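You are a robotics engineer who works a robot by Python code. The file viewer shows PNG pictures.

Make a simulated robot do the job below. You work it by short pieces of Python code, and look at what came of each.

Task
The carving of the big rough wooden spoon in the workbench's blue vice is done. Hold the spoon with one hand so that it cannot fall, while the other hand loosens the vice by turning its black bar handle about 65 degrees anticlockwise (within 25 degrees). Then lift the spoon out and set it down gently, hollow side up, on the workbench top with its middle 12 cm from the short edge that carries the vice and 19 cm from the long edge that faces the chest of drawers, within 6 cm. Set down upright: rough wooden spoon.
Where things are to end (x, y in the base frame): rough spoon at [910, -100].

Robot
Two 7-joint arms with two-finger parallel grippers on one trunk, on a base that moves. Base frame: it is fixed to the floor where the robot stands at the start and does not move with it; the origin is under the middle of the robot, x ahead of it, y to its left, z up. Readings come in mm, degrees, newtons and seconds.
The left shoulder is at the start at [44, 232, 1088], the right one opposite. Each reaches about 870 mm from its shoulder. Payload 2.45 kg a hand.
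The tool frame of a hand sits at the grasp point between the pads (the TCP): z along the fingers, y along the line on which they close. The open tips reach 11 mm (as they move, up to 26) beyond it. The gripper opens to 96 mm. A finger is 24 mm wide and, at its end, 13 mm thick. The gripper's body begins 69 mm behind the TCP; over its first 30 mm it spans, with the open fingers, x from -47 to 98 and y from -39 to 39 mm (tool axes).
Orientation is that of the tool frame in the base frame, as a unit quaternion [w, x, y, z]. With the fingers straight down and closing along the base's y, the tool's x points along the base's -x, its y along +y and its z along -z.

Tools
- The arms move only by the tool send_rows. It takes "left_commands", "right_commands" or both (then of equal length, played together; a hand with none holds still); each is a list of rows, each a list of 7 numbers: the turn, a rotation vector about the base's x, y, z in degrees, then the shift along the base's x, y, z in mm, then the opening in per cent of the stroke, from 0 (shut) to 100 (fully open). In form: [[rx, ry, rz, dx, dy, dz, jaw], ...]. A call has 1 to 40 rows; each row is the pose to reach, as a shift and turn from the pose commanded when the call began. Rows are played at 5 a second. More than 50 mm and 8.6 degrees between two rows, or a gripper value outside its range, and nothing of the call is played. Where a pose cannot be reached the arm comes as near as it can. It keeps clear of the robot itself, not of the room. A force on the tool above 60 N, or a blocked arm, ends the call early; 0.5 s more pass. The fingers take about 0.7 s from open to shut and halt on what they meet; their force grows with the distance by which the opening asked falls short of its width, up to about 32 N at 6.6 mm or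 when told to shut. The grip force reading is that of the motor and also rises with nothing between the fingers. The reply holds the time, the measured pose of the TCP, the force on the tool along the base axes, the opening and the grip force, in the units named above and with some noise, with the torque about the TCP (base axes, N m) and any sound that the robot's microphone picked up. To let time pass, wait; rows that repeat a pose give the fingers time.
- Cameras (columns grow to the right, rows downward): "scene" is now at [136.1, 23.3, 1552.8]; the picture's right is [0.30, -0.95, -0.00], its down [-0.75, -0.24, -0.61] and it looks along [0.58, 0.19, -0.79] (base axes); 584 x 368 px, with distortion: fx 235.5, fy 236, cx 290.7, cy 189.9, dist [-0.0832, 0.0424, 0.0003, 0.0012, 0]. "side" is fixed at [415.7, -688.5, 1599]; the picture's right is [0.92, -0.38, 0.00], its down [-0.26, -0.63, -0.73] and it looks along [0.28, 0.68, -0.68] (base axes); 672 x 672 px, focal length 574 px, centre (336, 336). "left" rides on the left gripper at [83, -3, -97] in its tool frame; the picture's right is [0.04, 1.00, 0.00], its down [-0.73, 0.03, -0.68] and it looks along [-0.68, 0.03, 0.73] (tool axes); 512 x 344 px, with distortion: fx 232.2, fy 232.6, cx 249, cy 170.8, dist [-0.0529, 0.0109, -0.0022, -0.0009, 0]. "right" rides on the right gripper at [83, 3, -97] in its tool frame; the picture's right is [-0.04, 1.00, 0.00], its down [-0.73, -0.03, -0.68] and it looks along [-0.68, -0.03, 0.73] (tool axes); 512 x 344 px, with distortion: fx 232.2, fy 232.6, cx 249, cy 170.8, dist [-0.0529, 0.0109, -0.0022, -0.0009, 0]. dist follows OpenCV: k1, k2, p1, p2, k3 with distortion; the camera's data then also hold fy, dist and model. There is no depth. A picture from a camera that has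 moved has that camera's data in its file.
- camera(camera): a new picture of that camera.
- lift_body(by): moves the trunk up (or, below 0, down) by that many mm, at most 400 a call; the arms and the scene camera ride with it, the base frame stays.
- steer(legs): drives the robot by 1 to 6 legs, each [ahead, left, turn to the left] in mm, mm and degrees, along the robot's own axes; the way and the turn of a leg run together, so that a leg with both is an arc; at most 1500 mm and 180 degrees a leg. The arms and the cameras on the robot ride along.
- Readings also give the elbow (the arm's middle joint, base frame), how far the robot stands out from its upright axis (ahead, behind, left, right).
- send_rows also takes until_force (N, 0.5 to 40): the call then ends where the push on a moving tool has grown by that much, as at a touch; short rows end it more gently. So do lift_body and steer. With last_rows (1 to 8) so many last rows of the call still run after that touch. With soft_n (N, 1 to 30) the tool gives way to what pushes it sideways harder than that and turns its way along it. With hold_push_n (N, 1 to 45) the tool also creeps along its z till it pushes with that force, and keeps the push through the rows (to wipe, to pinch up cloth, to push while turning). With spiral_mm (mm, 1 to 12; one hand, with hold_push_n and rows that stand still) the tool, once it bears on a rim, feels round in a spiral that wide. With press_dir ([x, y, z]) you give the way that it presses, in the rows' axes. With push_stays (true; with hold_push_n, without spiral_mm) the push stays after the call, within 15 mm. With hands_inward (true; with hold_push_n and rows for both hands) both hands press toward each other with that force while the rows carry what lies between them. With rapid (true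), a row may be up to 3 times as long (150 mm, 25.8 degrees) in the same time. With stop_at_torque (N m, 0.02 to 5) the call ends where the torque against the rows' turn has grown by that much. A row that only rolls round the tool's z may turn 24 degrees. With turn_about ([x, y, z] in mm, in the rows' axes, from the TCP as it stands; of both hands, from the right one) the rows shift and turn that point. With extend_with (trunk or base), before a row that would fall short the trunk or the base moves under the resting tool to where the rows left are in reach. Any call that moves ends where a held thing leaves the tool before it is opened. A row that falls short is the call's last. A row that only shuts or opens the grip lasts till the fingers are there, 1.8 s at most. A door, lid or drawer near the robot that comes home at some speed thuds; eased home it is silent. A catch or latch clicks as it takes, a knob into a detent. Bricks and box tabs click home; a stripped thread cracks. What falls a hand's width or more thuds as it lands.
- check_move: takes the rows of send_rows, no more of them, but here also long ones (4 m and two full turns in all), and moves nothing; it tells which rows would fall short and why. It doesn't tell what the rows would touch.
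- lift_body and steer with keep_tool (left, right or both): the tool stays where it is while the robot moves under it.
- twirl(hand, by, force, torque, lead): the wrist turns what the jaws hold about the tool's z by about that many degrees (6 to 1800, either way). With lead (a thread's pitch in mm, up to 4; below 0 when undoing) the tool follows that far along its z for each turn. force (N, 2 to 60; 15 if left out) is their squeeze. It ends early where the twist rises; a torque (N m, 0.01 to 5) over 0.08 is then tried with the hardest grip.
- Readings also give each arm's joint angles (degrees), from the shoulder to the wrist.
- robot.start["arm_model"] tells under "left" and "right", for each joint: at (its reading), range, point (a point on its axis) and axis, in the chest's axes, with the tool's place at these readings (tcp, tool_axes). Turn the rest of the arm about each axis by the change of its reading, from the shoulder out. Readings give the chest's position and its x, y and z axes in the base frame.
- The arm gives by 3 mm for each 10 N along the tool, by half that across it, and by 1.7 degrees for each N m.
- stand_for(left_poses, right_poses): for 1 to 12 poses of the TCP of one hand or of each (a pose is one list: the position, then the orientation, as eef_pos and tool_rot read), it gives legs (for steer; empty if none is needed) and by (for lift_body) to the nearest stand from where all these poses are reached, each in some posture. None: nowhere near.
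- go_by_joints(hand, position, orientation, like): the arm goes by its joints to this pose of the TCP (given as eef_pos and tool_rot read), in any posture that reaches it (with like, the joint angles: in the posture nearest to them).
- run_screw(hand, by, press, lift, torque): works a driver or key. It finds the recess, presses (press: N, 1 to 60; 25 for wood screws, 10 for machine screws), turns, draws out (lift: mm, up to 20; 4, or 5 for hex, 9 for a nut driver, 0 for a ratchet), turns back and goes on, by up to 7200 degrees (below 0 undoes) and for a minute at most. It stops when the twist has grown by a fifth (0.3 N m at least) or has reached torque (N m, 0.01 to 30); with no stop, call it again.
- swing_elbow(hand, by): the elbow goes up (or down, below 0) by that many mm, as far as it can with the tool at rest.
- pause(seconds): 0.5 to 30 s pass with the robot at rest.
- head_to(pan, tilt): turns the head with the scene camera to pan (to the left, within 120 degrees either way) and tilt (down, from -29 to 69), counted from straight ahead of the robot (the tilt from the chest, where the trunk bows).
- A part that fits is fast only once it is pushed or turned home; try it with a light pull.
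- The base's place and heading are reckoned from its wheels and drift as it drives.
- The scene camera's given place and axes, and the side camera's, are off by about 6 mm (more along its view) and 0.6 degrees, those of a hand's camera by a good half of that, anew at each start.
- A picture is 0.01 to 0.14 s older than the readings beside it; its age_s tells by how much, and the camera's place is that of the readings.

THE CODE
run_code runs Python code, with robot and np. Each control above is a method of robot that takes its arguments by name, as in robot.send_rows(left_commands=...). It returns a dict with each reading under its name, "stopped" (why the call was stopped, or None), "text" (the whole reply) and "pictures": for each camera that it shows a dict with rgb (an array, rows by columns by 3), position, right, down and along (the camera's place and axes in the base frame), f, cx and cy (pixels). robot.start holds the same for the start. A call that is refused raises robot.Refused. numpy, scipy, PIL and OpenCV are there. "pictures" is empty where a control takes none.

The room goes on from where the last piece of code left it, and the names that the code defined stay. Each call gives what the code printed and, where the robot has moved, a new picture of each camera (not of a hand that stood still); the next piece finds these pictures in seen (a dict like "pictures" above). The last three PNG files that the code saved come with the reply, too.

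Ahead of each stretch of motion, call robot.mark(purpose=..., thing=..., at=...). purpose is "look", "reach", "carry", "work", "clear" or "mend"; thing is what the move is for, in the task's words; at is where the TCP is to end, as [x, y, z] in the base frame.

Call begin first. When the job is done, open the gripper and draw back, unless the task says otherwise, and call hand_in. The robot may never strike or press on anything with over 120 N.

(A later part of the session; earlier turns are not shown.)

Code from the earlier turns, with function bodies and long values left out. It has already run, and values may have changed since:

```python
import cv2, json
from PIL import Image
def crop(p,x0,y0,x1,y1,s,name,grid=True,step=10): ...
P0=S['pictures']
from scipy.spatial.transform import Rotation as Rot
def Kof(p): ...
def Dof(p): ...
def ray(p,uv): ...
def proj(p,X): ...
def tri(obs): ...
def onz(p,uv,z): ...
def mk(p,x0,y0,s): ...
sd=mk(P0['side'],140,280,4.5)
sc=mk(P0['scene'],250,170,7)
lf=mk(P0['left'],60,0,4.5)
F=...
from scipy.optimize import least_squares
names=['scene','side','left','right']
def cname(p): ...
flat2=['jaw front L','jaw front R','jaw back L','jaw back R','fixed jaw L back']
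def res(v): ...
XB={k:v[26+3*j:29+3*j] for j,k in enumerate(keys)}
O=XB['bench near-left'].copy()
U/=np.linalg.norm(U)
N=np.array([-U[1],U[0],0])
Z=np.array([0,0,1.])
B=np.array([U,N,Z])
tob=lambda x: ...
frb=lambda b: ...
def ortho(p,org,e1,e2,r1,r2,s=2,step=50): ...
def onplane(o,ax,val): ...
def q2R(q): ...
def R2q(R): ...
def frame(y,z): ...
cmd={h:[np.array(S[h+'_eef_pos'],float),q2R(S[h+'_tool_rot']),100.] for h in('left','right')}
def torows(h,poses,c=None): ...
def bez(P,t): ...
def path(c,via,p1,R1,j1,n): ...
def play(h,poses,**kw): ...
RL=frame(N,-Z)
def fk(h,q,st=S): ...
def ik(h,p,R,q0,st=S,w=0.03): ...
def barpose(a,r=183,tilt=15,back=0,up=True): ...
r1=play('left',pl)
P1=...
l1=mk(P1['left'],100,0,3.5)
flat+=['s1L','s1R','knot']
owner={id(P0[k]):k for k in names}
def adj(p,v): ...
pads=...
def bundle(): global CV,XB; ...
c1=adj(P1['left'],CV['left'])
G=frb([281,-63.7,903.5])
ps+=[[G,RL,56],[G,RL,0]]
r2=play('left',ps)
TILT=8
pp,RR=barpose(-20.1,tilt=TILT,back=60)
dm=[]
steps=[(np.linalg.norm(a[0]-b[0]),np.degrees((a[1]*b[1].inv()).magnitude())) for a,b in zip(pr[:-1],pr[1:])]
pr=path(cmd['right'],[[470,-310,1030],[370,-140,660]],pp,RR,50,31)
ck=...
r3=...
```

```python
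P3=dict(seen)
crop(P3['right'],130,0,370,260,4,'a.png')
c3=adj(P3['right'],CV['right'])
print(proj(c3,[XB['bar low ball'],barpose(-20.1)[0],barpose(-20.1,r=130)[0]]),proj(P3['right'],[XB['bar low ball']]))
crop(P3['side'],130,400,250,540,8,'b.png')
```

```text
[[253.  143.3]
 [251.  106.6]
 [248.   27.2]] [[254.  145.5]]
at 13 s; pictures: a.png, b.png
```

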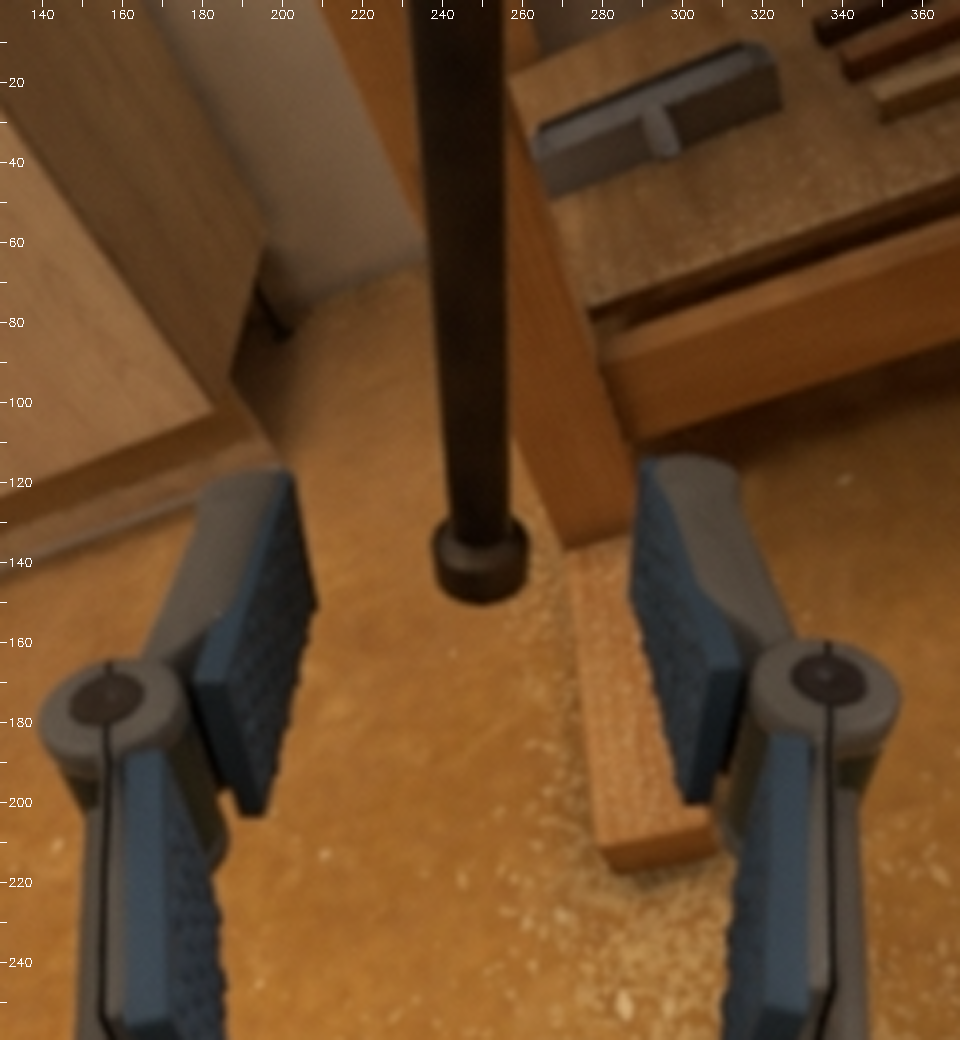

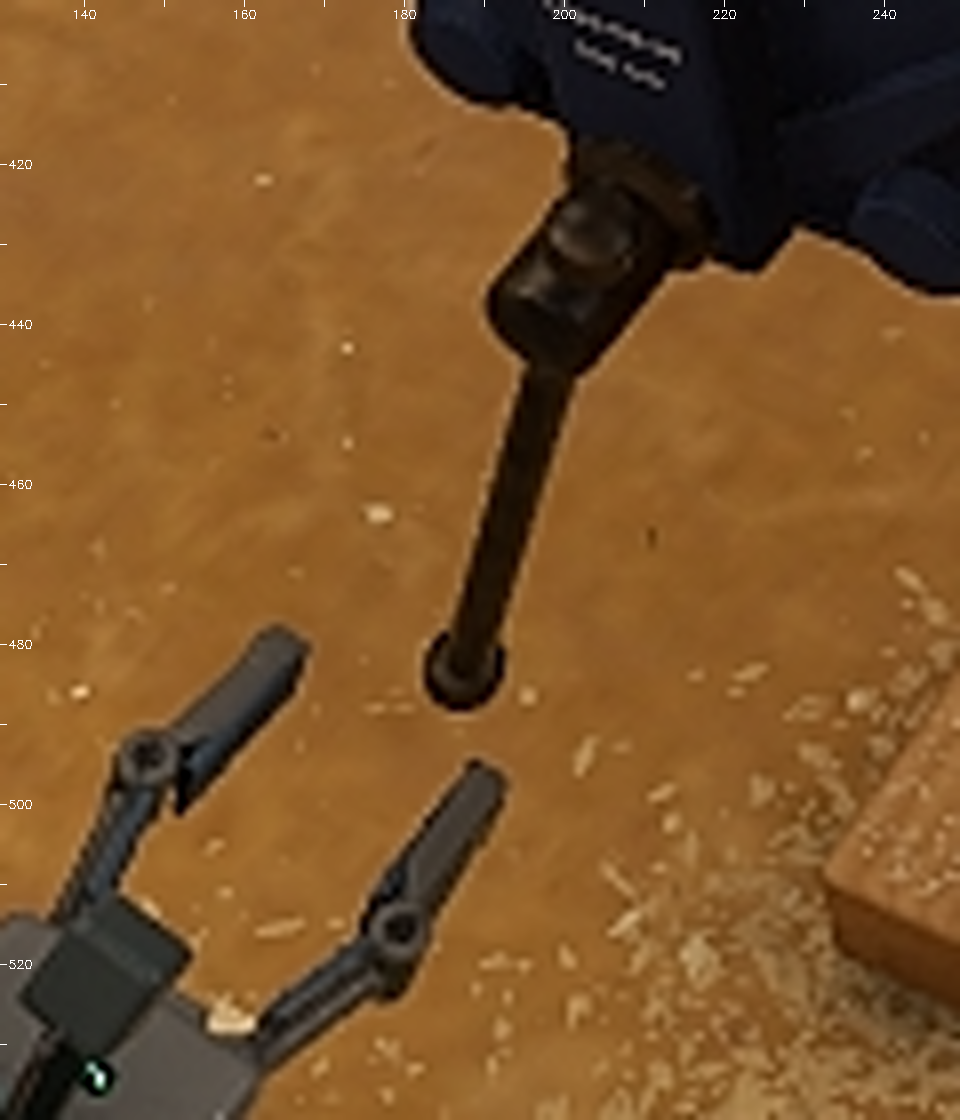

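```python
r_3=mk(P3['right'],130,0,4);owner[id(P3['right'])]='right'
F['bar low ball'].append(r_3(481,557))
pads.append((r3,'right',[((1,-1,1),r_3(292,475)),((-1,-1,1),r_3(319,606)),((1,1,1),r_3(641,460)),((-1,1,1),r_3(629,594)),((1,-1,0),r_3(225,681)),((-1,-1,0),r_3(266,816)),((1,1,0),r_3(710,668)),((-1,1,0),r_3(686,804))]))
bundle()
a,b=tob(XB['bar low ball']),tob(XB['bar top ball'])
uc=np.mean([tob(XB[k])[0] for k in flat2[:4]])
print(uc,a+(b-a)*(uc-a[0])/(b[0]-a[0]),np.degrees(np.arctan2(a[0]-b[0],b[2]-a[2])),np.linalg.norm(a-b))
c3=adj(P3['right'],CV['right'])
def onp(p,uv,ax,val):
    o,d=ray(p,uv);o=tob(o);d=B@d;return o+d*(val-o[ax])/d[ax]
for o in (r_3(456,10),r_3(410,10),r_3(503,10),r_3(480,500),r_3(450,500),r_3(510,500)): print(onp(c3,o[1],1,(a[1]+b[1])/2))
cs=adj(P0['side'],CV['side']);s3=mk(P0['side'],130,400,8)
print('hub end face',onp(cs,s3(541,330)[1],0,uc))
```

```text
[[0.0, -3.42, -3.72, -0.03, 0.25, 0.37], [7.47, 0.12, 3.36, -0.26, 0.06, 0.29], [-3.12, -2.14, 1.61, -0.01, -0.37, -0.4], [0.11, 4.47, 9.65, 0.07, 0.29, -0.15]] [875.5 876.7  11.2  12.8 -28.6  11.1  20.1 -21.6] 51.054701963676735
bench near-left [  3.7   0.4 875.4]
bench near-right [766.1  -1.1 874.6]
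bar low ball [ 127.9 -179.   553.8]
bar top ball [ 214.7 -176.6  786.6]
jaw front L [  86.2 -123.2  876.5]
jaw front R [ 324.  -124.8  876.5]
jaw back L [  87.  -109.2  876.7]
jaw back R [ 324.2 -108.2  876.8]
spoon butt front [135.6 -87.7 917.9]
spoon butt back [135.1 -39.8 922.9]
fixed jaw L back [ 85.8  -4.4 876.8]
mark [245.2 -50.8 934.1]
pencil end [586.7 196.1 880.5]
stripe R [529.7  -0.  875.4]
stripe L [502.3  -0.8 876.1]
mark0 [218.  -60.7 933.7]
mark2 [289.8 -68.9 919.9]
mark3 [310.4 -58.6 918.6]
s1L [245.3  -1.3 875.4]
s1R [273.2  -1.  875.6]
knot [255.9  25.5 875.6]
205.36725658236463 [ 205.4 -176.9  761.6] -20.44394831367364 248.38981938773668
[ 160.3 -177.8  643.8]
[ 154.8 -177.8  646.1]
[ 166.  -177.8  641.5]
[ 132.7 -177.8  566.9]
[ 127.3 -177.8  569.1]
[ 138.2 -177.8  564.6]
hub end face [ 205.4 -190.7  761.8]
at 13 s; pictures: none, as the robot has not moved
```

```python
HUB=np.array([204.6,-177.8,761.]);A0=-20.4;RB=186
g,Rg=barpose(A0,r=RB,tilt=TILT)
robot.mark(purpose='reach',thing='black bar handle of the vice',at=g.tolist())
ps=path(cmd['right'],[],g,Rg,30,6)+[[g,Rg,0]]
r4=play('right',ps)
print(B@r4['right_contact_force'],(B@r4['right_wrist_torque']).round(2).tolist(),tob(r4['right_eef_pos']),tob(g))
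```

```text
clock: 15.4
left_eef_pos: [577.1, 0.3, 904.9]
left_tool_rot: [0.002, 0.412, 0.911, 0.002]
left_contact_force: [7.8, 2.3, 0.9]
left_wrist_torque: [0.02, -0.18, -0.02]
left_finger_gap: 50.5
left_finger_force: 32.1
left_joint angles: [100.9, 9.8, -92.0, 70.3, 93.7, -90.0, 11.8]
left_elbow: [385.6, 262.5, 1113.9]
right_eef_pos: [395.3, 28.3, 586.7]
right_tool_rot: [-0.35, 0.736, 0.157, 0.558]
right_contact_force: [4.0, -3.3, -0.5]
right_wrist_torque: [-0.13, -0.09, -0.04]
right_finger_gap: 11.9
right_finger_force: 31.9
right_joint angles: [0.3, 15.3, -42.9, 85.7, -0.8, 12.0, -152.6]
right_elbow: [28.0, -301.8, 749.6]
right joints allow a turn about the tool's z of: [360.0, -70.0]
trunk travel left (down, up): [-257.0, 310.0]
robot x, y, heading: [-0.4, -0.2, -0.0]
stands out: [627.0, 311.0, 328.0, 382.0]
chest position: [30.0, -1.0, 1087.9]
chest axes: [[0.9924, 0.0, -0.1229], [0.0, 1.0, 0.0005], [0.1229, -0.0005, 0.9924]]
head pan, tilt: [17.7, 52.0]
[ 5.1  0.8 -0.5] [-0.02, -0.16, -0.04] [ 141.6 -180.5  586.7] [ 139.8 -177.8  586.7]
at 15 s; pictures: scene, right, side
```

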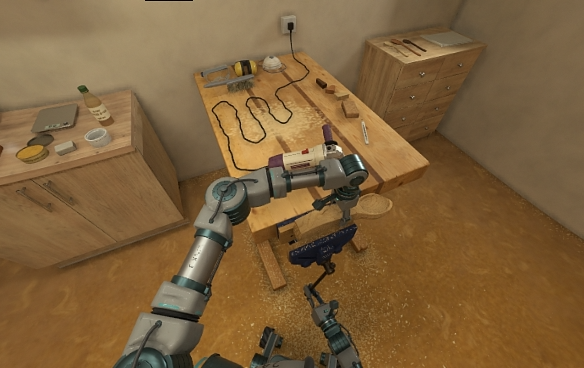

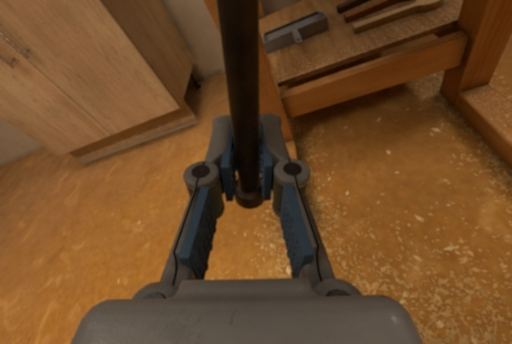

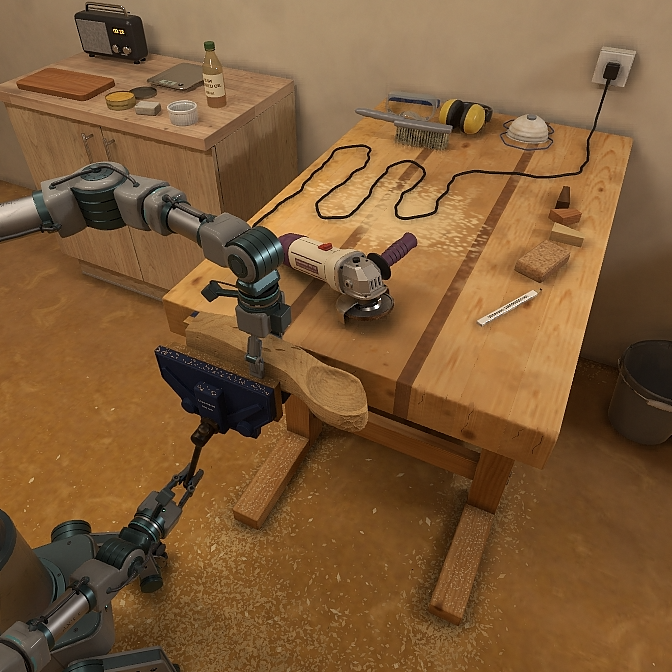

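```python
P4=dict(seen)
n=24;ps=[]
for i in range(1,n+1):
    s=0.5-0.5*np.cos(np.pi*i/n)
    p,R=barpose(A0+66.5*s,r=RB,tilt=TILT);ps.append([p-1.0*s*N,R,0])
ck=robot.check_move(right_commands=torows('right',ps))['text'];print(ck)
if ck.startswith('every row'):
    robot.mark(purpose='work',thing='black bar handle of the vice',at=ps[-1][0].tolist())
    r5=play('right',ps)
    for h in('left','right'): print(h,B@r5[h+'_contact_force'],(B@r5[h+'_wrist_torque']).round(2).tolist(),tob(r5[h+'_eef_pos']),tob(cmd[h][0]))
```

```text
every row is in reach
clock: 20.5
left_eef_pos: [576.1, -0.1, 902.9]
left_tool_rot: [-0.002, 0.411, 0.911, 0.001]
left_contact_force: [2.1, 1.3, 0.9]
left_wrist_torque: [0.06, -0.05, 0.03]
left_finger_gap: 50.5
left_finger_force: 31.8
left_joint angles: [100.9, 9.6, -92.0, 70.1, 94.0, -90.2, 11.8]
left_elbow: [385.7, 258.9, 1113.6]
right_eef_pos: [526.1, -118.2, 632.0]
right_tool_rot: [0.064, 0.559, 0.488, 0.667]
right_contact_force: [5.0, 0.8, -4.6]
right_wrist_torque: [-0.09, -0.26, 0.22]
right_finger_gap: 11.9
right_finger_force: 31.6
right_joint angles: [4.8, 15.7, -18.3, 84.2, -57.6, 20.2, -157.7]
right_elbow: [64.7, -316.0, 754.4]
right joints allow a turn about the tool's z of: [360.0, -20.0]
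trunk travel left (down, up): [-257.0, 310.0]
robot x, y, heading: [-0.5, -0.2, -0.0]
stands out: [628.0, 311.0, 328.0, 386.0]
chest position: [30.4, -0.6, 1088.0]
chest axes: [[0.9924, 0.0, -0.1233], [0.0, 1.0, 0.0001], [0.1233, -0.0001, 0.9924]]
head pan, tilt: [17.7, 52.0]
left [0.4 2.4 0.9] [0.08, 0.01, 0.03] [282.2 -63.3 902.9] [281.  -63.7 903.5]
right [ 2.7  4.3 -4.6] [0.14, -0.24, 0.22] [ 338.  -178.8  632. ] [ 338.6 -178.8  632. ]
at 21 s; pictures: scene, right, side
```

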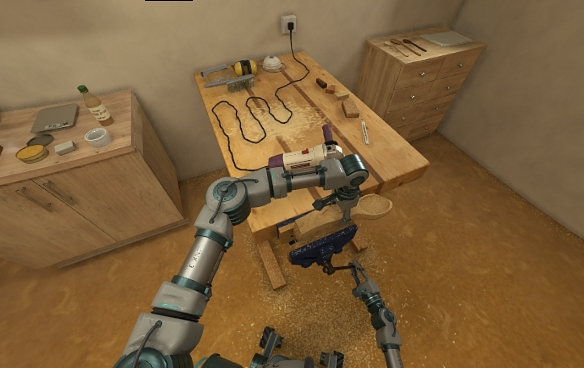

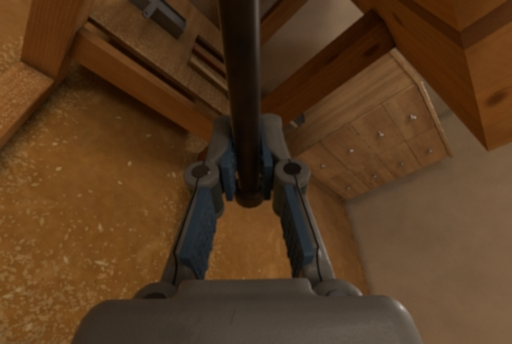

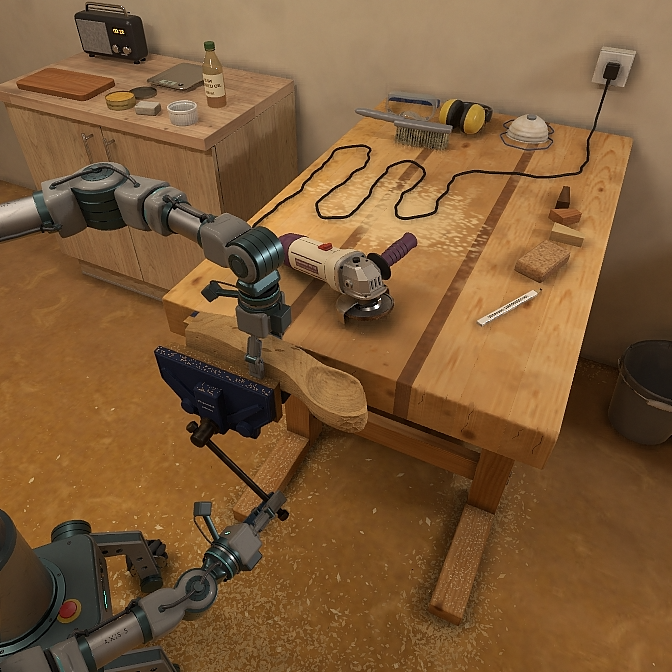

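```python
up=frb([281,-64.2,995])
robot.mark(purpose='carry',thing='rough wooden spoon',at=up.tolist())
r6=play('left',path(cmd['left'],[],up,RL,0,10),until_force=25)
for h in('left','right'): print(h,B@r6[h+'_contact_force'],(B@r6[h+'_wrist_torque']).round(2).tolist(),tob(r6[h+'_eef_pos']),tob(cmd[h][0]))
p=robot.camera(camera='side')['pictures']['side']
crop(p,140,240,400,540,3.6,'a.png')
```

```text
clock: 25.4
left_eef_pos: [572.4, 0.6, 995.1]
left_tool_rot: [-0.001, 0.412, 0.911, 0.001]
left_contact_force: [-0.3, 0.5, -7.0]
left_wrist_torque: [0.14, 0.07, 0.0]
left_finger_gap: 50.5
left_finger_force: 31.4
left_joint angles: [108.4, 9.0, -87.8, 67.8, 98.8, -97.9, 10.9]
left_elbow: [381.2, 257.6, 1157.4]
right_eef_pos: [526.0, -118.2, 632.0]
right_tool_rot: [0.064, 0.559, 0.488, 0.667]
right_contact_force: [4.1, 2.3, -4.8]
right_wrist_torque: [-0.22, 0.08, -0.25]
right_finger_gap: 11.9
right_finger_force: 31.4
right_joint angles: [4.9, 16.0, -18.6, 84.5, -57.6, 20.0, -157.3]
right_elbow: [59.9, -320.2, 753.1]
left joints allow a turn about the tool's z of: [180.0, -160.0]
trunk travel left (down, up): [-257.0, 310.0]
robot x, y, heading: [-0.5, -0.2, -0.0]
stands out: [624.0, 311.0, 324.0, 388.0]
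chest position: [31.0, -0.1, 1088.5]
chest axes: [[0.9923, 0.0001, -0.124], [0.0, 1.0, 0.0006], [0.124, -0.0006, 0.9923]]
head pan, tilt: [17.7, 52.0]
left [-0.6  0.1 -7. ] [0.04, 0.15, 0.0] [279.2 -65.6 995.1] [281.  -64.2 995. ]
right [ 1.   4.6 -4.8] [-0.21, -0.11, -0.25] [ 337.9 -178.8  632. ] [ 338.6 -178.8  632. ]
at 25 s; pictures: scene, left, side, a.png
```

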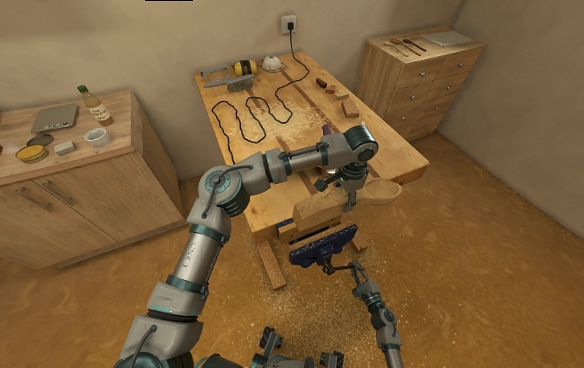

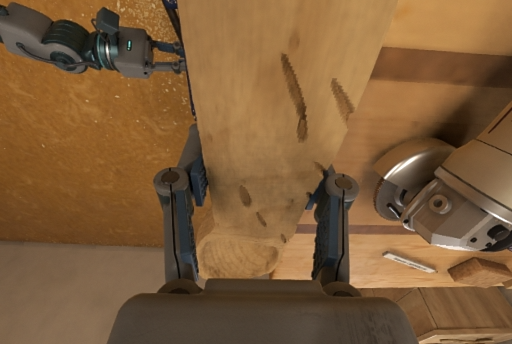

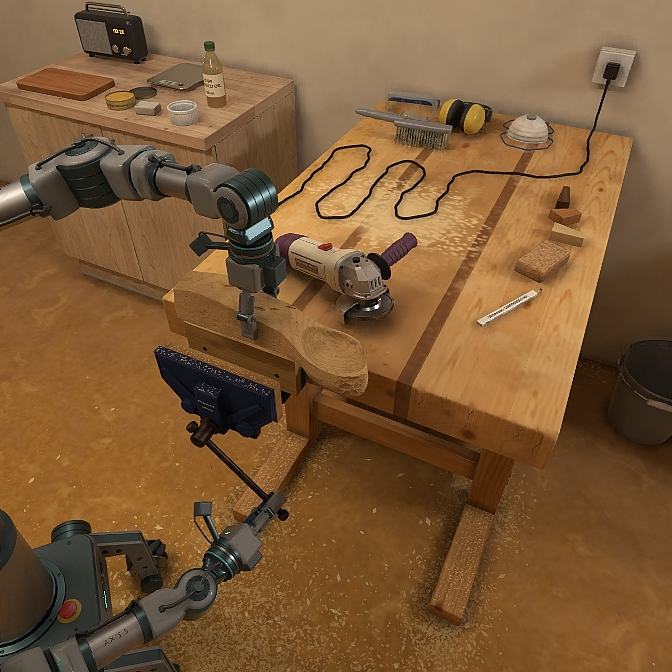

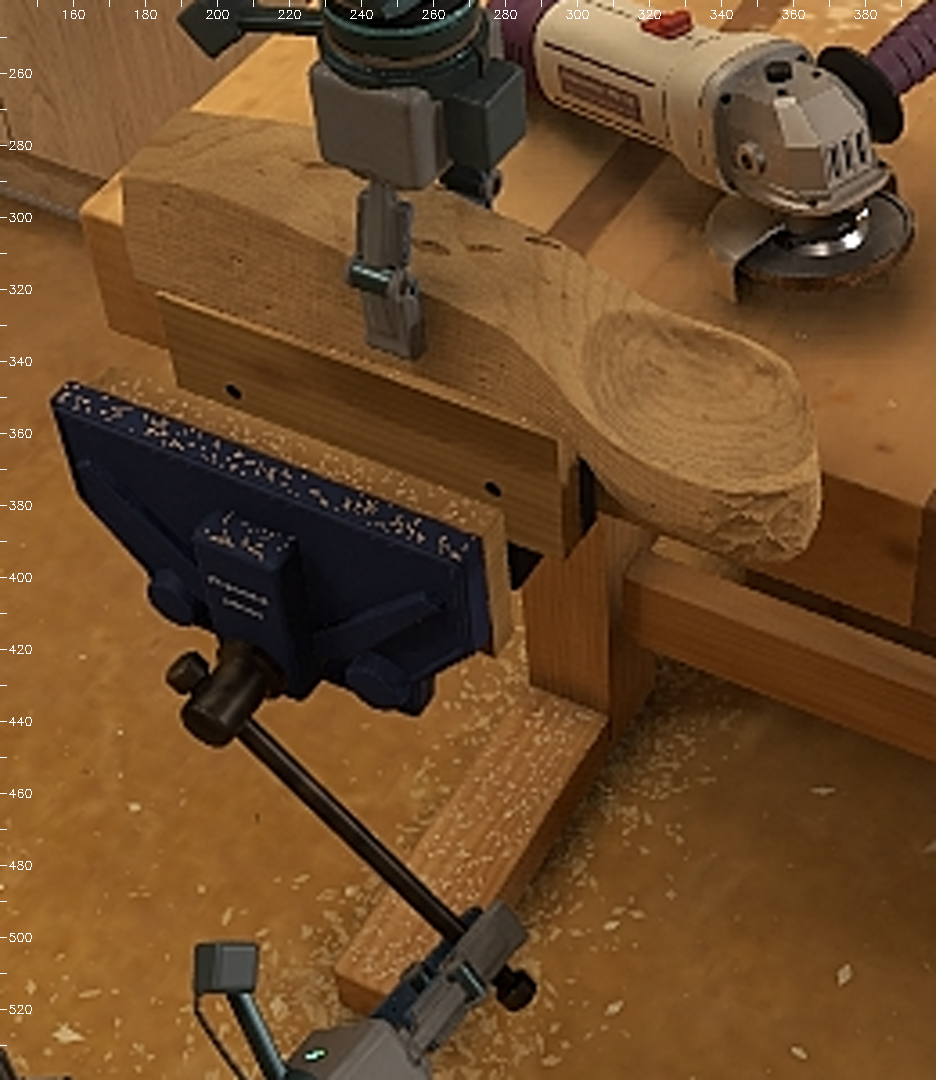

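```python
P6=dict(seen)
c=cmd['right'];zt=c[1].as_matrix()[:,2]
end=frb([365,-300,645]);Re=barpose(25,tilt=20)[1]
ps=[[c[0],c[1],50]]+path([c[0],c[1],50],[c[0]-70*zt],end,Re,60,9)
ck=robot.check_move(right_commands=torows('right',ps))['text'];print(ck)
if ck.startswith('every row'):
    robot.mark(purpose='clear',thing='black bar handle of the vice',at=end.tolist())
    r7=play('right',ps)
ims=[ortho(adj(P6[k],CV[k]),frb([0,-91,0]),U,Z,(80,540),(880,1060),2.4,25) for k in ('side','scene')]
Image.fromarray(np.vstack(ims)).save('a.png')
```

```text
every row is in reach
clock: 28.6
left_eef_pos: [572.8, 0.2, 995.8]
left_tool_rot: [-0.001, 0.412, 0.911, 0.001]
left_contact_force: [0.2, -0.1, -7.1]
left_wrist_torque: [0.09, 0.08, -0.01]
left_finger_gap: 50.5
left_finger_force: 31.3
left_joint angles: [108.4, 9.0, -87.8, 67.6, 98.8, -97.9, 10.7]
left_elbow: [381.7, 257.1, 1157.9]
right_eef_pos: [450.1, -219.9, 646.6]
right_tool_rot: [-0.032, 0.705, 0.398, 0.586]
right_contact_force: [-0.3, 1.2, 0.5]
right_wrist_torque: [0.0, -0.02, -0.01]
right_finger_gap: 56.9
right_finger_force: 0.0
right_joint angles: [-3.6, 45.7, -29.1, 104.8, -46.7, 0.1, -126.4]
right_elbow: [23.3, -466.0, 836.9]
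right joints allow a turn about the tool's z of: [360.0, -160.0]
trunk travel left (down, up): [-256.0, 310.0]
robot x, y, heading: [-0.5, -0.2, -0.0]
stands out: [624.0, 311.0, 323.0, 551.0]
chest position: [28.7, -1.3, 1087.1]
chest axes: [[0.9924, 0.0002, -0.1229], [0.0, 1.0, 0.0018], [0.1229, -0.0017, 0.9924]]
head pan, tilt: [17.7, 52.0]
at 29 s; pictures: scene, right, side, a.png
```

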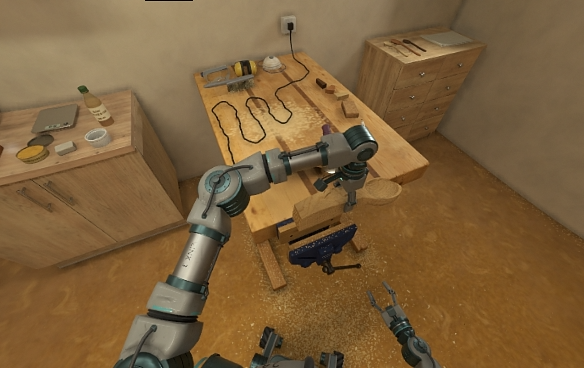

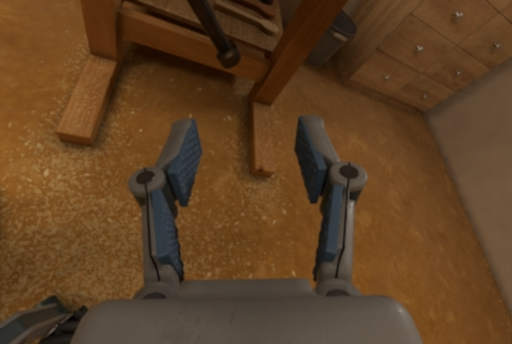

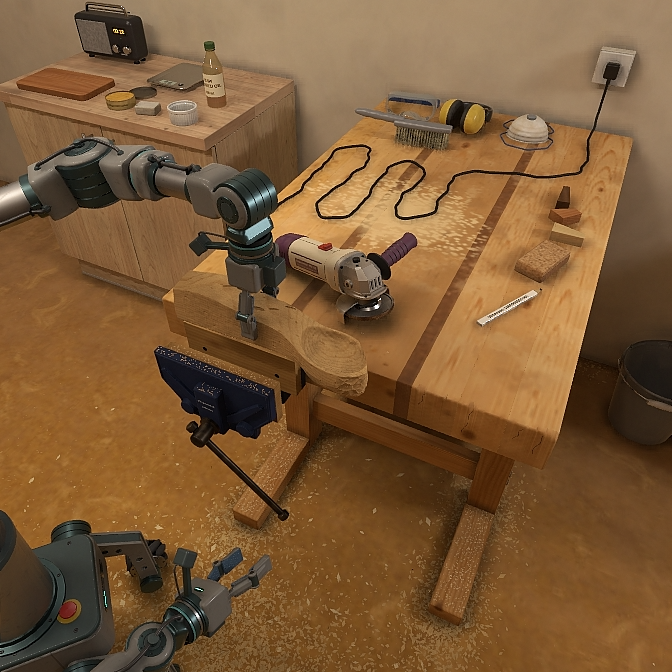

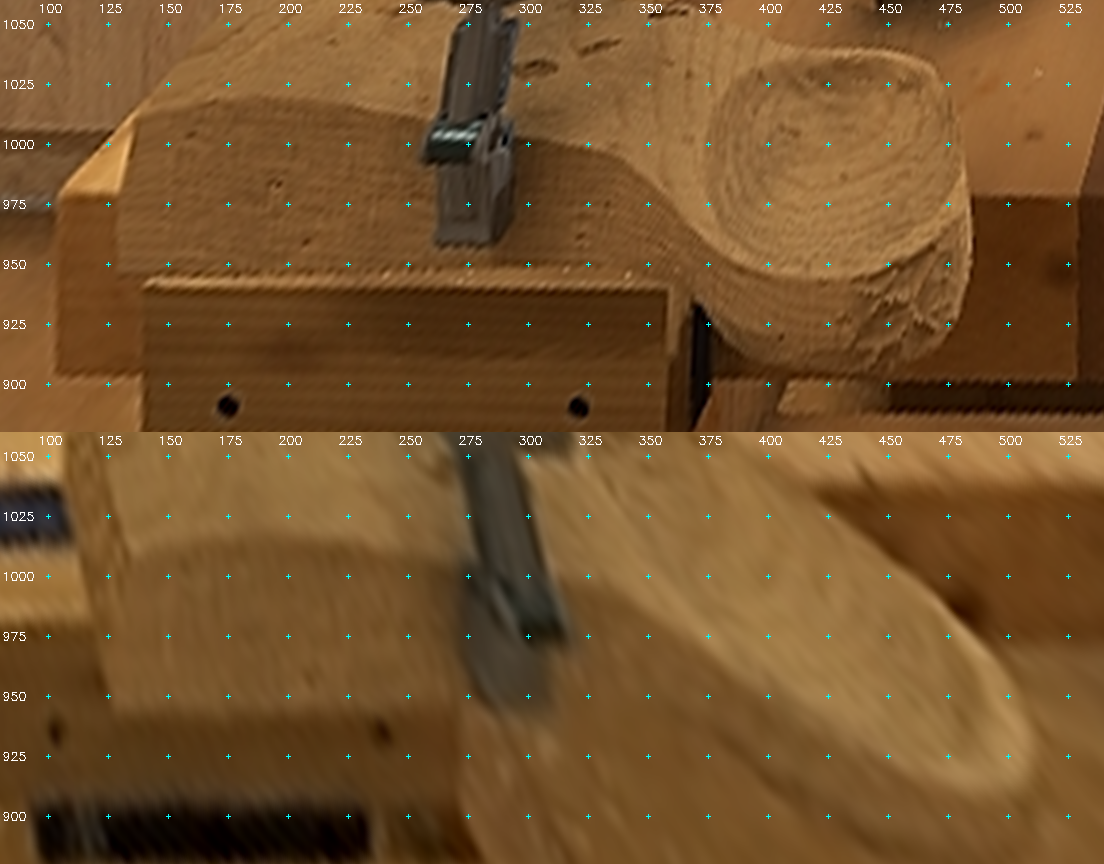

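```python
YAW=30
Rp=Rot.from_euler('z',YAW,degrees=True)*RL
PL=frb([566,108,925])
print(robot.stand_for(left_poses=[[*PL,*R2q(Rp)],[*(PL+[0,0,90]),*R2q(Rp)]])['text'])
for d,e in ((340,20),(360,20),(380,20)):
    sh=d*U+e*N
    q,er=ik('left',PL-sh,Rp,np.array(r7['left_joint angles']),r7);print(sh,q,er,fk('left',q,r7)[2][3])
robot.mark(purpose='look',thing='floor on the way to the workbench top',at=cmd['left'][0].tolist())
r=robot.head_to(pan=-25,tilt=64);print(r['stopped'])
```

```text
legs: [[375.0, -150.0, 0.0]]
by: 0.0
[ 239.2 -242.4    0. ] [102.   17.2 -92.2  53.4  94.4 -92.4  17.4] 0.0036326994941210436 [ 379.5  304.2 1115.9]
[ 252.4 -257.5    0. ] [102.2  21.6 -92.1  60.   94.5 -92.3  19.6] 0.003632093032683831 [ 372.9  329.8 1116.3]
[ 265.6 -272.5    0. ] [102.4  25.7 -92.1  65.8  94.5 -92.3  21.4] 0.006963819676727786 [ 365.1  352.9 1116.5]
None
at 30 s; pictures: scene, side
```

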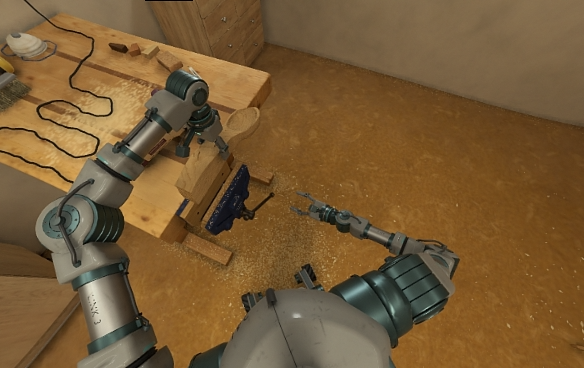

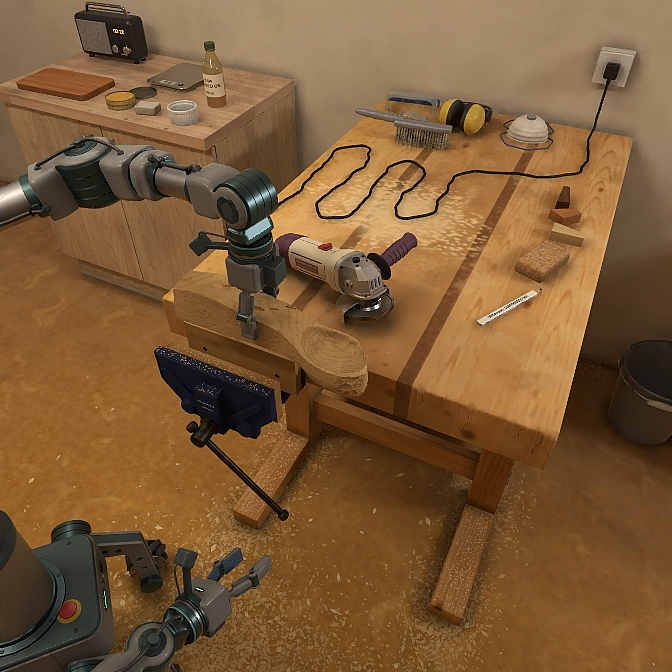

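```python
sh=345*U+20*N
robot.mark(purpose='carry',thing='rough wooden spoon',at=(cmd['left'][0]+sh).tolist())
r8=robot.steer(legs=[[float(sh[0]),float(sh[1]),0]]);print(r8['text'])
print(tob(r8['left_eef_pos']))
```

```text
clock: 32.9
left_eef_pos: [819.9, -235.9, 995.7]
left_tool_rot: [0.0, 0.409, 0.913, 0.001]
left_contact_force: [-0.1, 0.6, -6.9]
left_wrist_torque: [0.09, 0.08, 0.01]
left_finger_gap: 50.5
left_finger_force: 31.9
left_joint angles: [108.3, 9.1, -87.7, 67.7, 98.8, -97.9, 10.7]
left_elbow: [626.3, 19.2, 1155.9]
right_eef_pos: [699.3, -456.4, 645.8]
right_tool_rot: [-0.034, 0.703, 0.402, 0.586]
right_contact_force: [0.0, 0.5, -0.2]
right_wrist_torque: [0.0, 0.0, -0.01]
right_finger_gap: 56.9
right_finger_force: 0.1
right_joint angles: [-3.7, 45.7, -29.1, 104.8, -46.7, 0.1, -126.5]
right_elbow: [276.5, -706.5, 831.9]
trunk travel left (down, up): [-256.0, 310.0]
robot x, y, heading: [247.7, -240.4, 0.5]
stands out: [623.0, 310.0, 323.0, 552.0]
chest position: [278.1, -242.9, 1088.2]
chest axes: [[0.9924, 0.0085, -0.1228], [-0.0084, 1.0, 0.0021], [0.1228, -0.0011, 0.9924]]
head pan, tilt: [-25.1, 64.0]
[620.2 -35.5 995.7]
at 33 s; pictures: scene, right, left, side
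```

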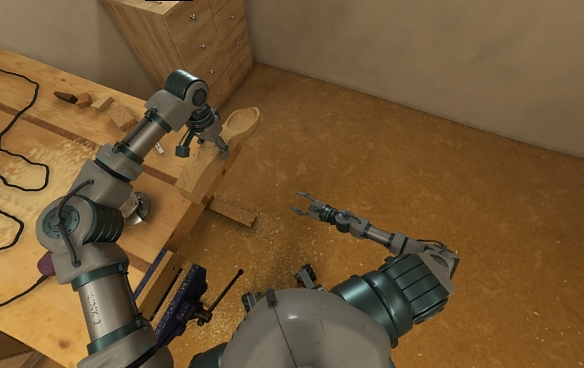

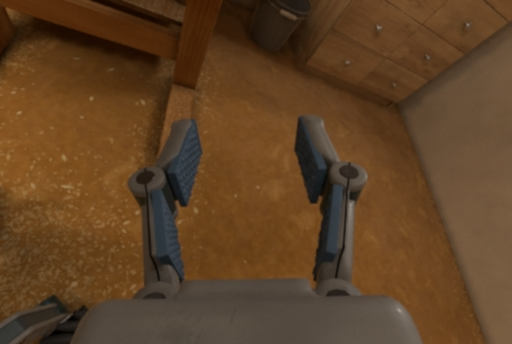

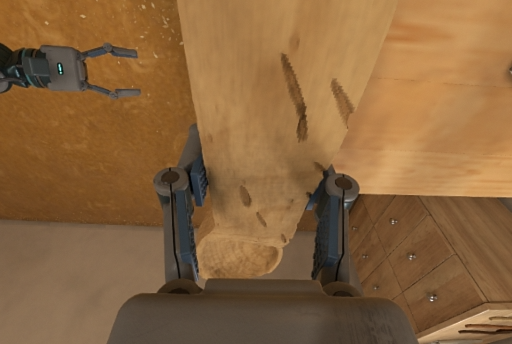

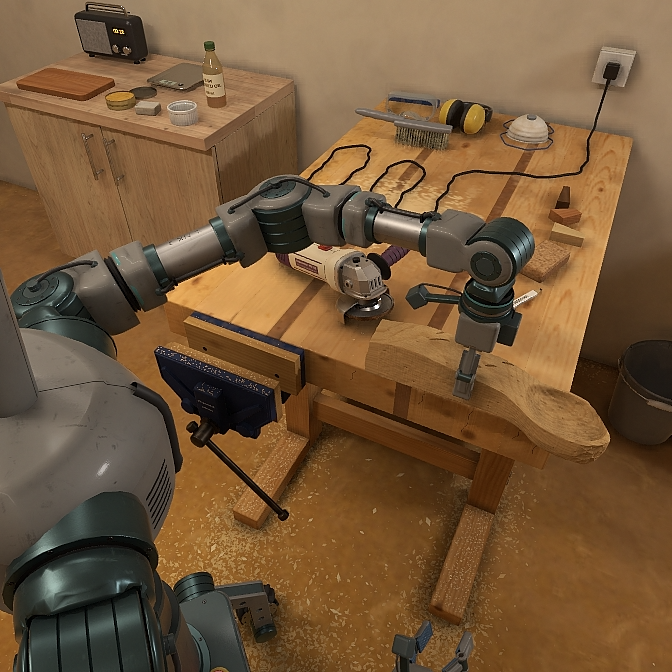

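```python
P8=dict(seen)
for h in cmd: cmd[h]=[np.array(r8[h+'_eef_pos'],float),q2R(r8[h+'_tool_rot']),cmd[h][2]]
outl=np.array([[-151,-25],[58,-25],[105,-48],[160,-56],[195,-46],[205,-28],[160,22],[120,29],[58,25],[-151,25]],float)
def outline(u,n,yaw):
    c,s=np.cos(np.radians(yaw)),np.sin(np.radians(yaw));return outl@np.array([[c,s],[-s,c]])+[u,n]
ims=[]
for p,k in ((P8['scene'],'scene'),(P0['side'],'side'),(P6['left'],'left'),(P0['scene'],'scene')):
    im=ortho(adj(p,CV[k]),O+Z*875.5,U,N,(220,800),(-140,300),1.2)
    o=outline(566,108,30);cv2.polylines(im,[np.c_[(o[:,0]-220)*1.2,(300-o[:,1])*1.2].astype('i4')],True,(255,0,0),1);ims.append(im)
Image.fromarray(np.vstack([np.hstack(ims[:2]),np.hstack(ims[2:])])).save('a.png')
cs=adj(P8['side'],CV['side'])
ims=[ortho(adj(P['side'],CV['side']),np.array(r['left_eef_pos'])-49*Z,U,N,(-220,240),(-100,120),2.2,25) for P,r in((P6,r6),(P8,r8))]
Image.fromarray(np.vstack(ims)).save('b.png')
```

```text
at 33 s; pictures: a.png, b.png
```

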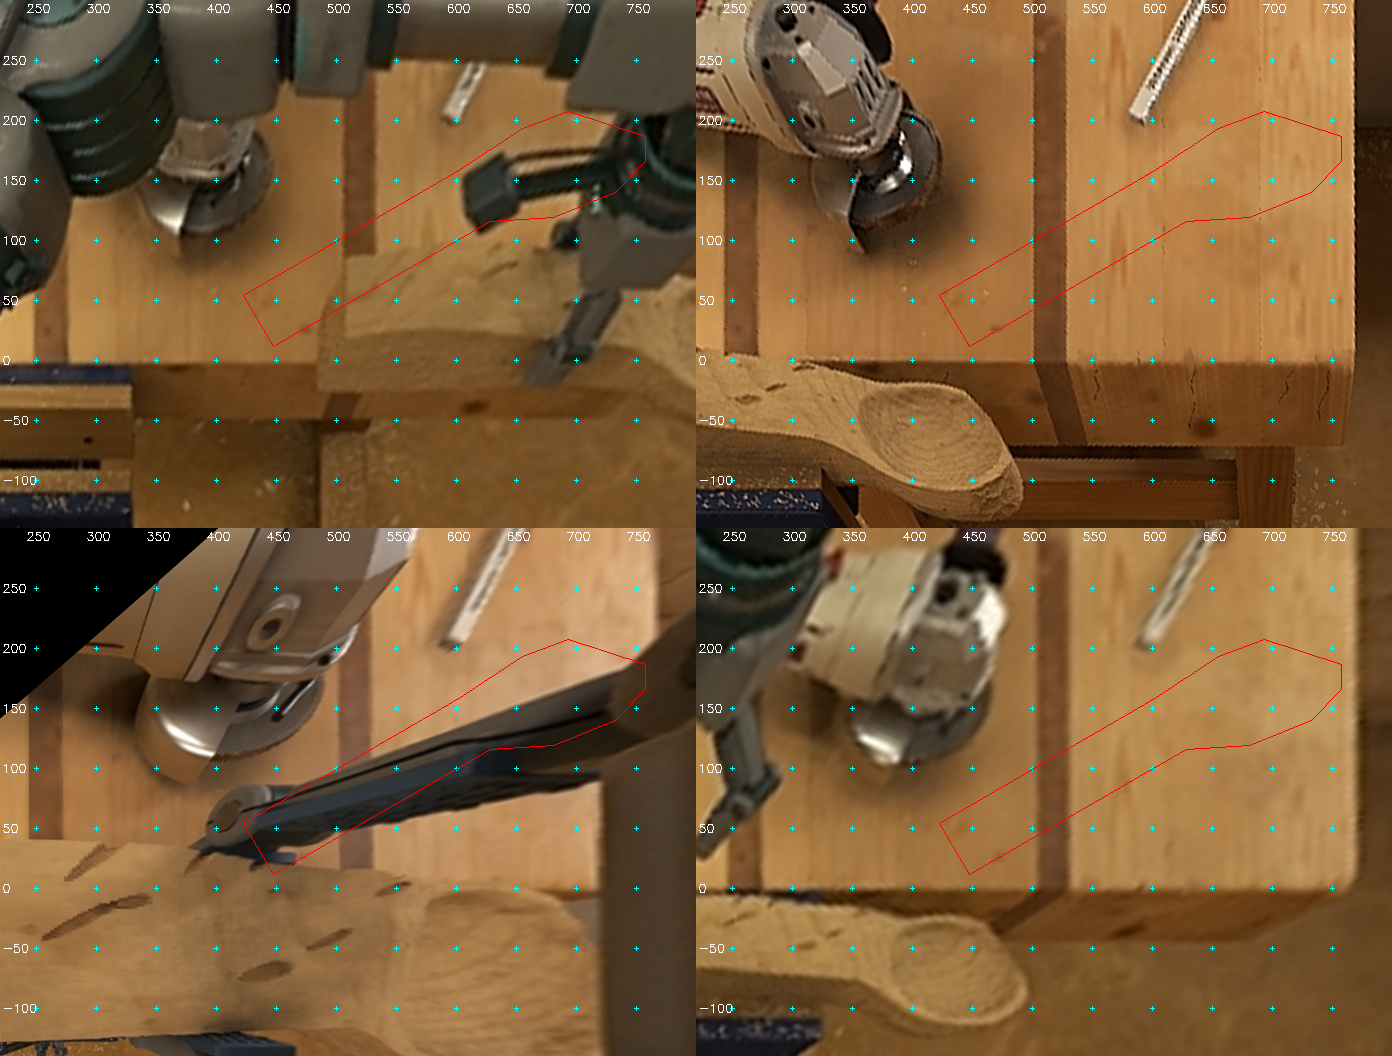

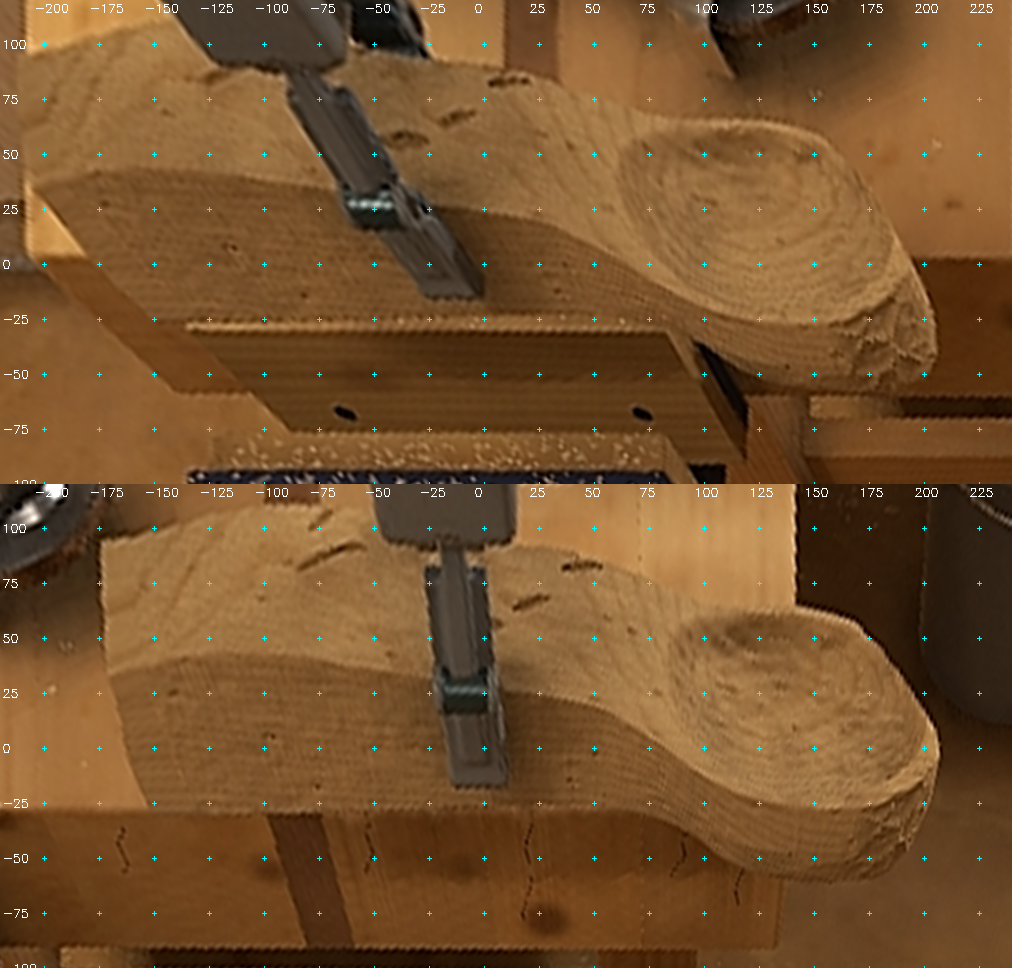

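```python
PL=frb([564,113,925])
ps=path(cmd['left'],[frb([572,100,1000])],PL+[0,0,16],Rp,0,12)
ck=robot.check_move(left_commands=torows('left',ps+[[PL-[0,0,8],Rp,0],[PL+[0,0,110],Rp,0]]))['text'];print(ck)
if ck.startswith('every row'):
    robot.mark(purpose='carry',thing='rough wooden spoon',at=PL.tolist())
    r9=play('left',ps)
    if r9['stopped'] is None and r9['left_contact_force'][2]<-4:
        r10=play('left',[[PL+[0,0,z],Rp,0] for z in (12,8,5,3,1.5,0,-1.5,-3,-4.5,-6,-7.5)],until_force=6)
        print(tob(r10['left_eef_pos']))
```

```text
every row is in reach
clock: 35.7
left_eef_pos: [894.7, -93.0, 943.8]
left_tool_rot: [0.005, 0.168, 0.986, -0.002]
left_contact_force: [-2.2, 0.6, 1.9]
left_wrist_torque: [-0.06, -0.1, -0.28]
left_finger_gap: 50.5
left_finger_force: 31.7
left_joint angles: [103.7, 19.6, -91.2, 58.4, 94.8, -93.5, 19.0]
left_elbow: [622.5, 80.8, 1124.9]
right_eef_pos: [700.4, -455.6, 647.0]
right_tool_rot: [-0.035, 0.702, 0.403, 0.586]
right_contact_force: [-0.9, 0.1, 0.6]
right_wrist_torque: [-0.01, 0.01, 0.03]
right_finger_gap: 56.9
right_finger_force: 0.0
right_joint angles: [-3.7, 45.6, -29.0, 104.7, -46.7, 0.2, -126.5]
right_elbow: [276.5, -706.5, 831.9]
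left joints allow a turn about the tool's z of: [190.0, -150.0]
trunk travel left (down, up): [-256.0, 310.0]
robot x, y, heading: [247.7, -240.1, 0.5]
stands out: [698.0, 311.0, 387.0, 551.0]
chest position: [276.6, -240.9, 1088.4]
chest axes: [[0.9925, 0.0085, -0.1221], [-0.0085, 1.0, 0.0011], [0.1221, 0.0, 0.9925]]
head pan, tilt: [-25.0, 64.0]
at 36 s; pictures: scene, left, side
```

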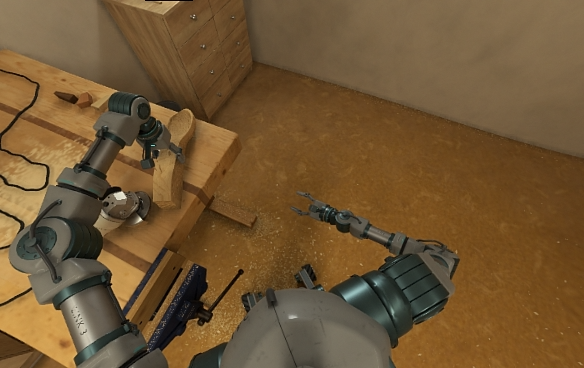

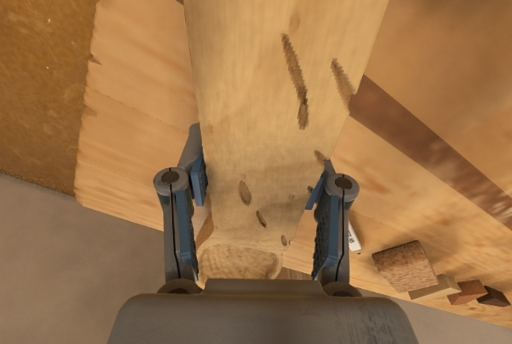

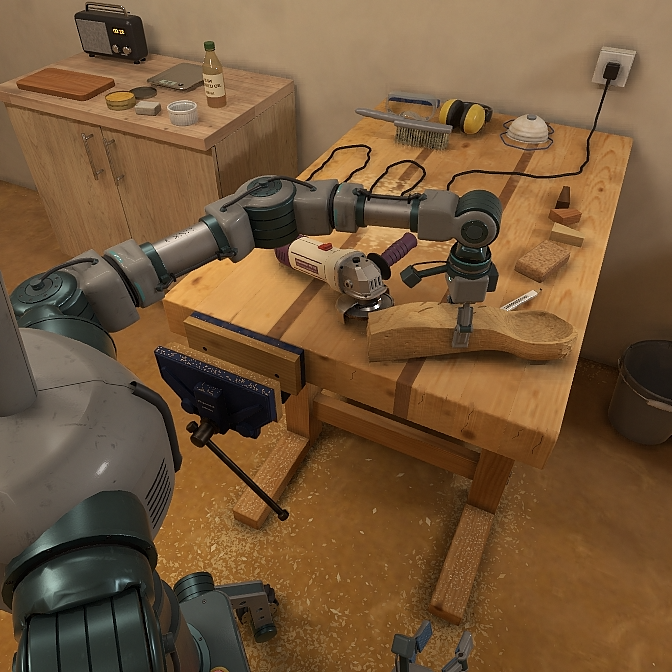

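```python
P9=dict(seen)
crop(P9['side'],340,260,600,400,5,'a.png')
crop(P9['scene'],110,90,250,230,7,'b.png')
R9=q2R(r9['left_tool_rot']).as_matrix();e1=-R9[:,0].copy();e1[2]=0;e2=np.cross(Z,e1)
o9=np.array(r9['left_eef_pos'])*[1,1,0]
ims=[ortho(adj(P9[k],CV[k]),o9-26*e2,e1,Z,(-200,250),(840,1000),2.6,25) for k in ('side','scene')]
Image.fromarray(np.vstack(ims)).save('c.png')
print(np.array([e1,e2,Z])@r9['left_contact_force'],(np.array([e1,e2,Z])@r9['left_wrist_torque']).round(2).tolist())
```

```text
[-2.3 -0.2  1.9] [-0.02, -0.11, -0.28]
at 36 s; pictures: a.png, b.png, c.png
```

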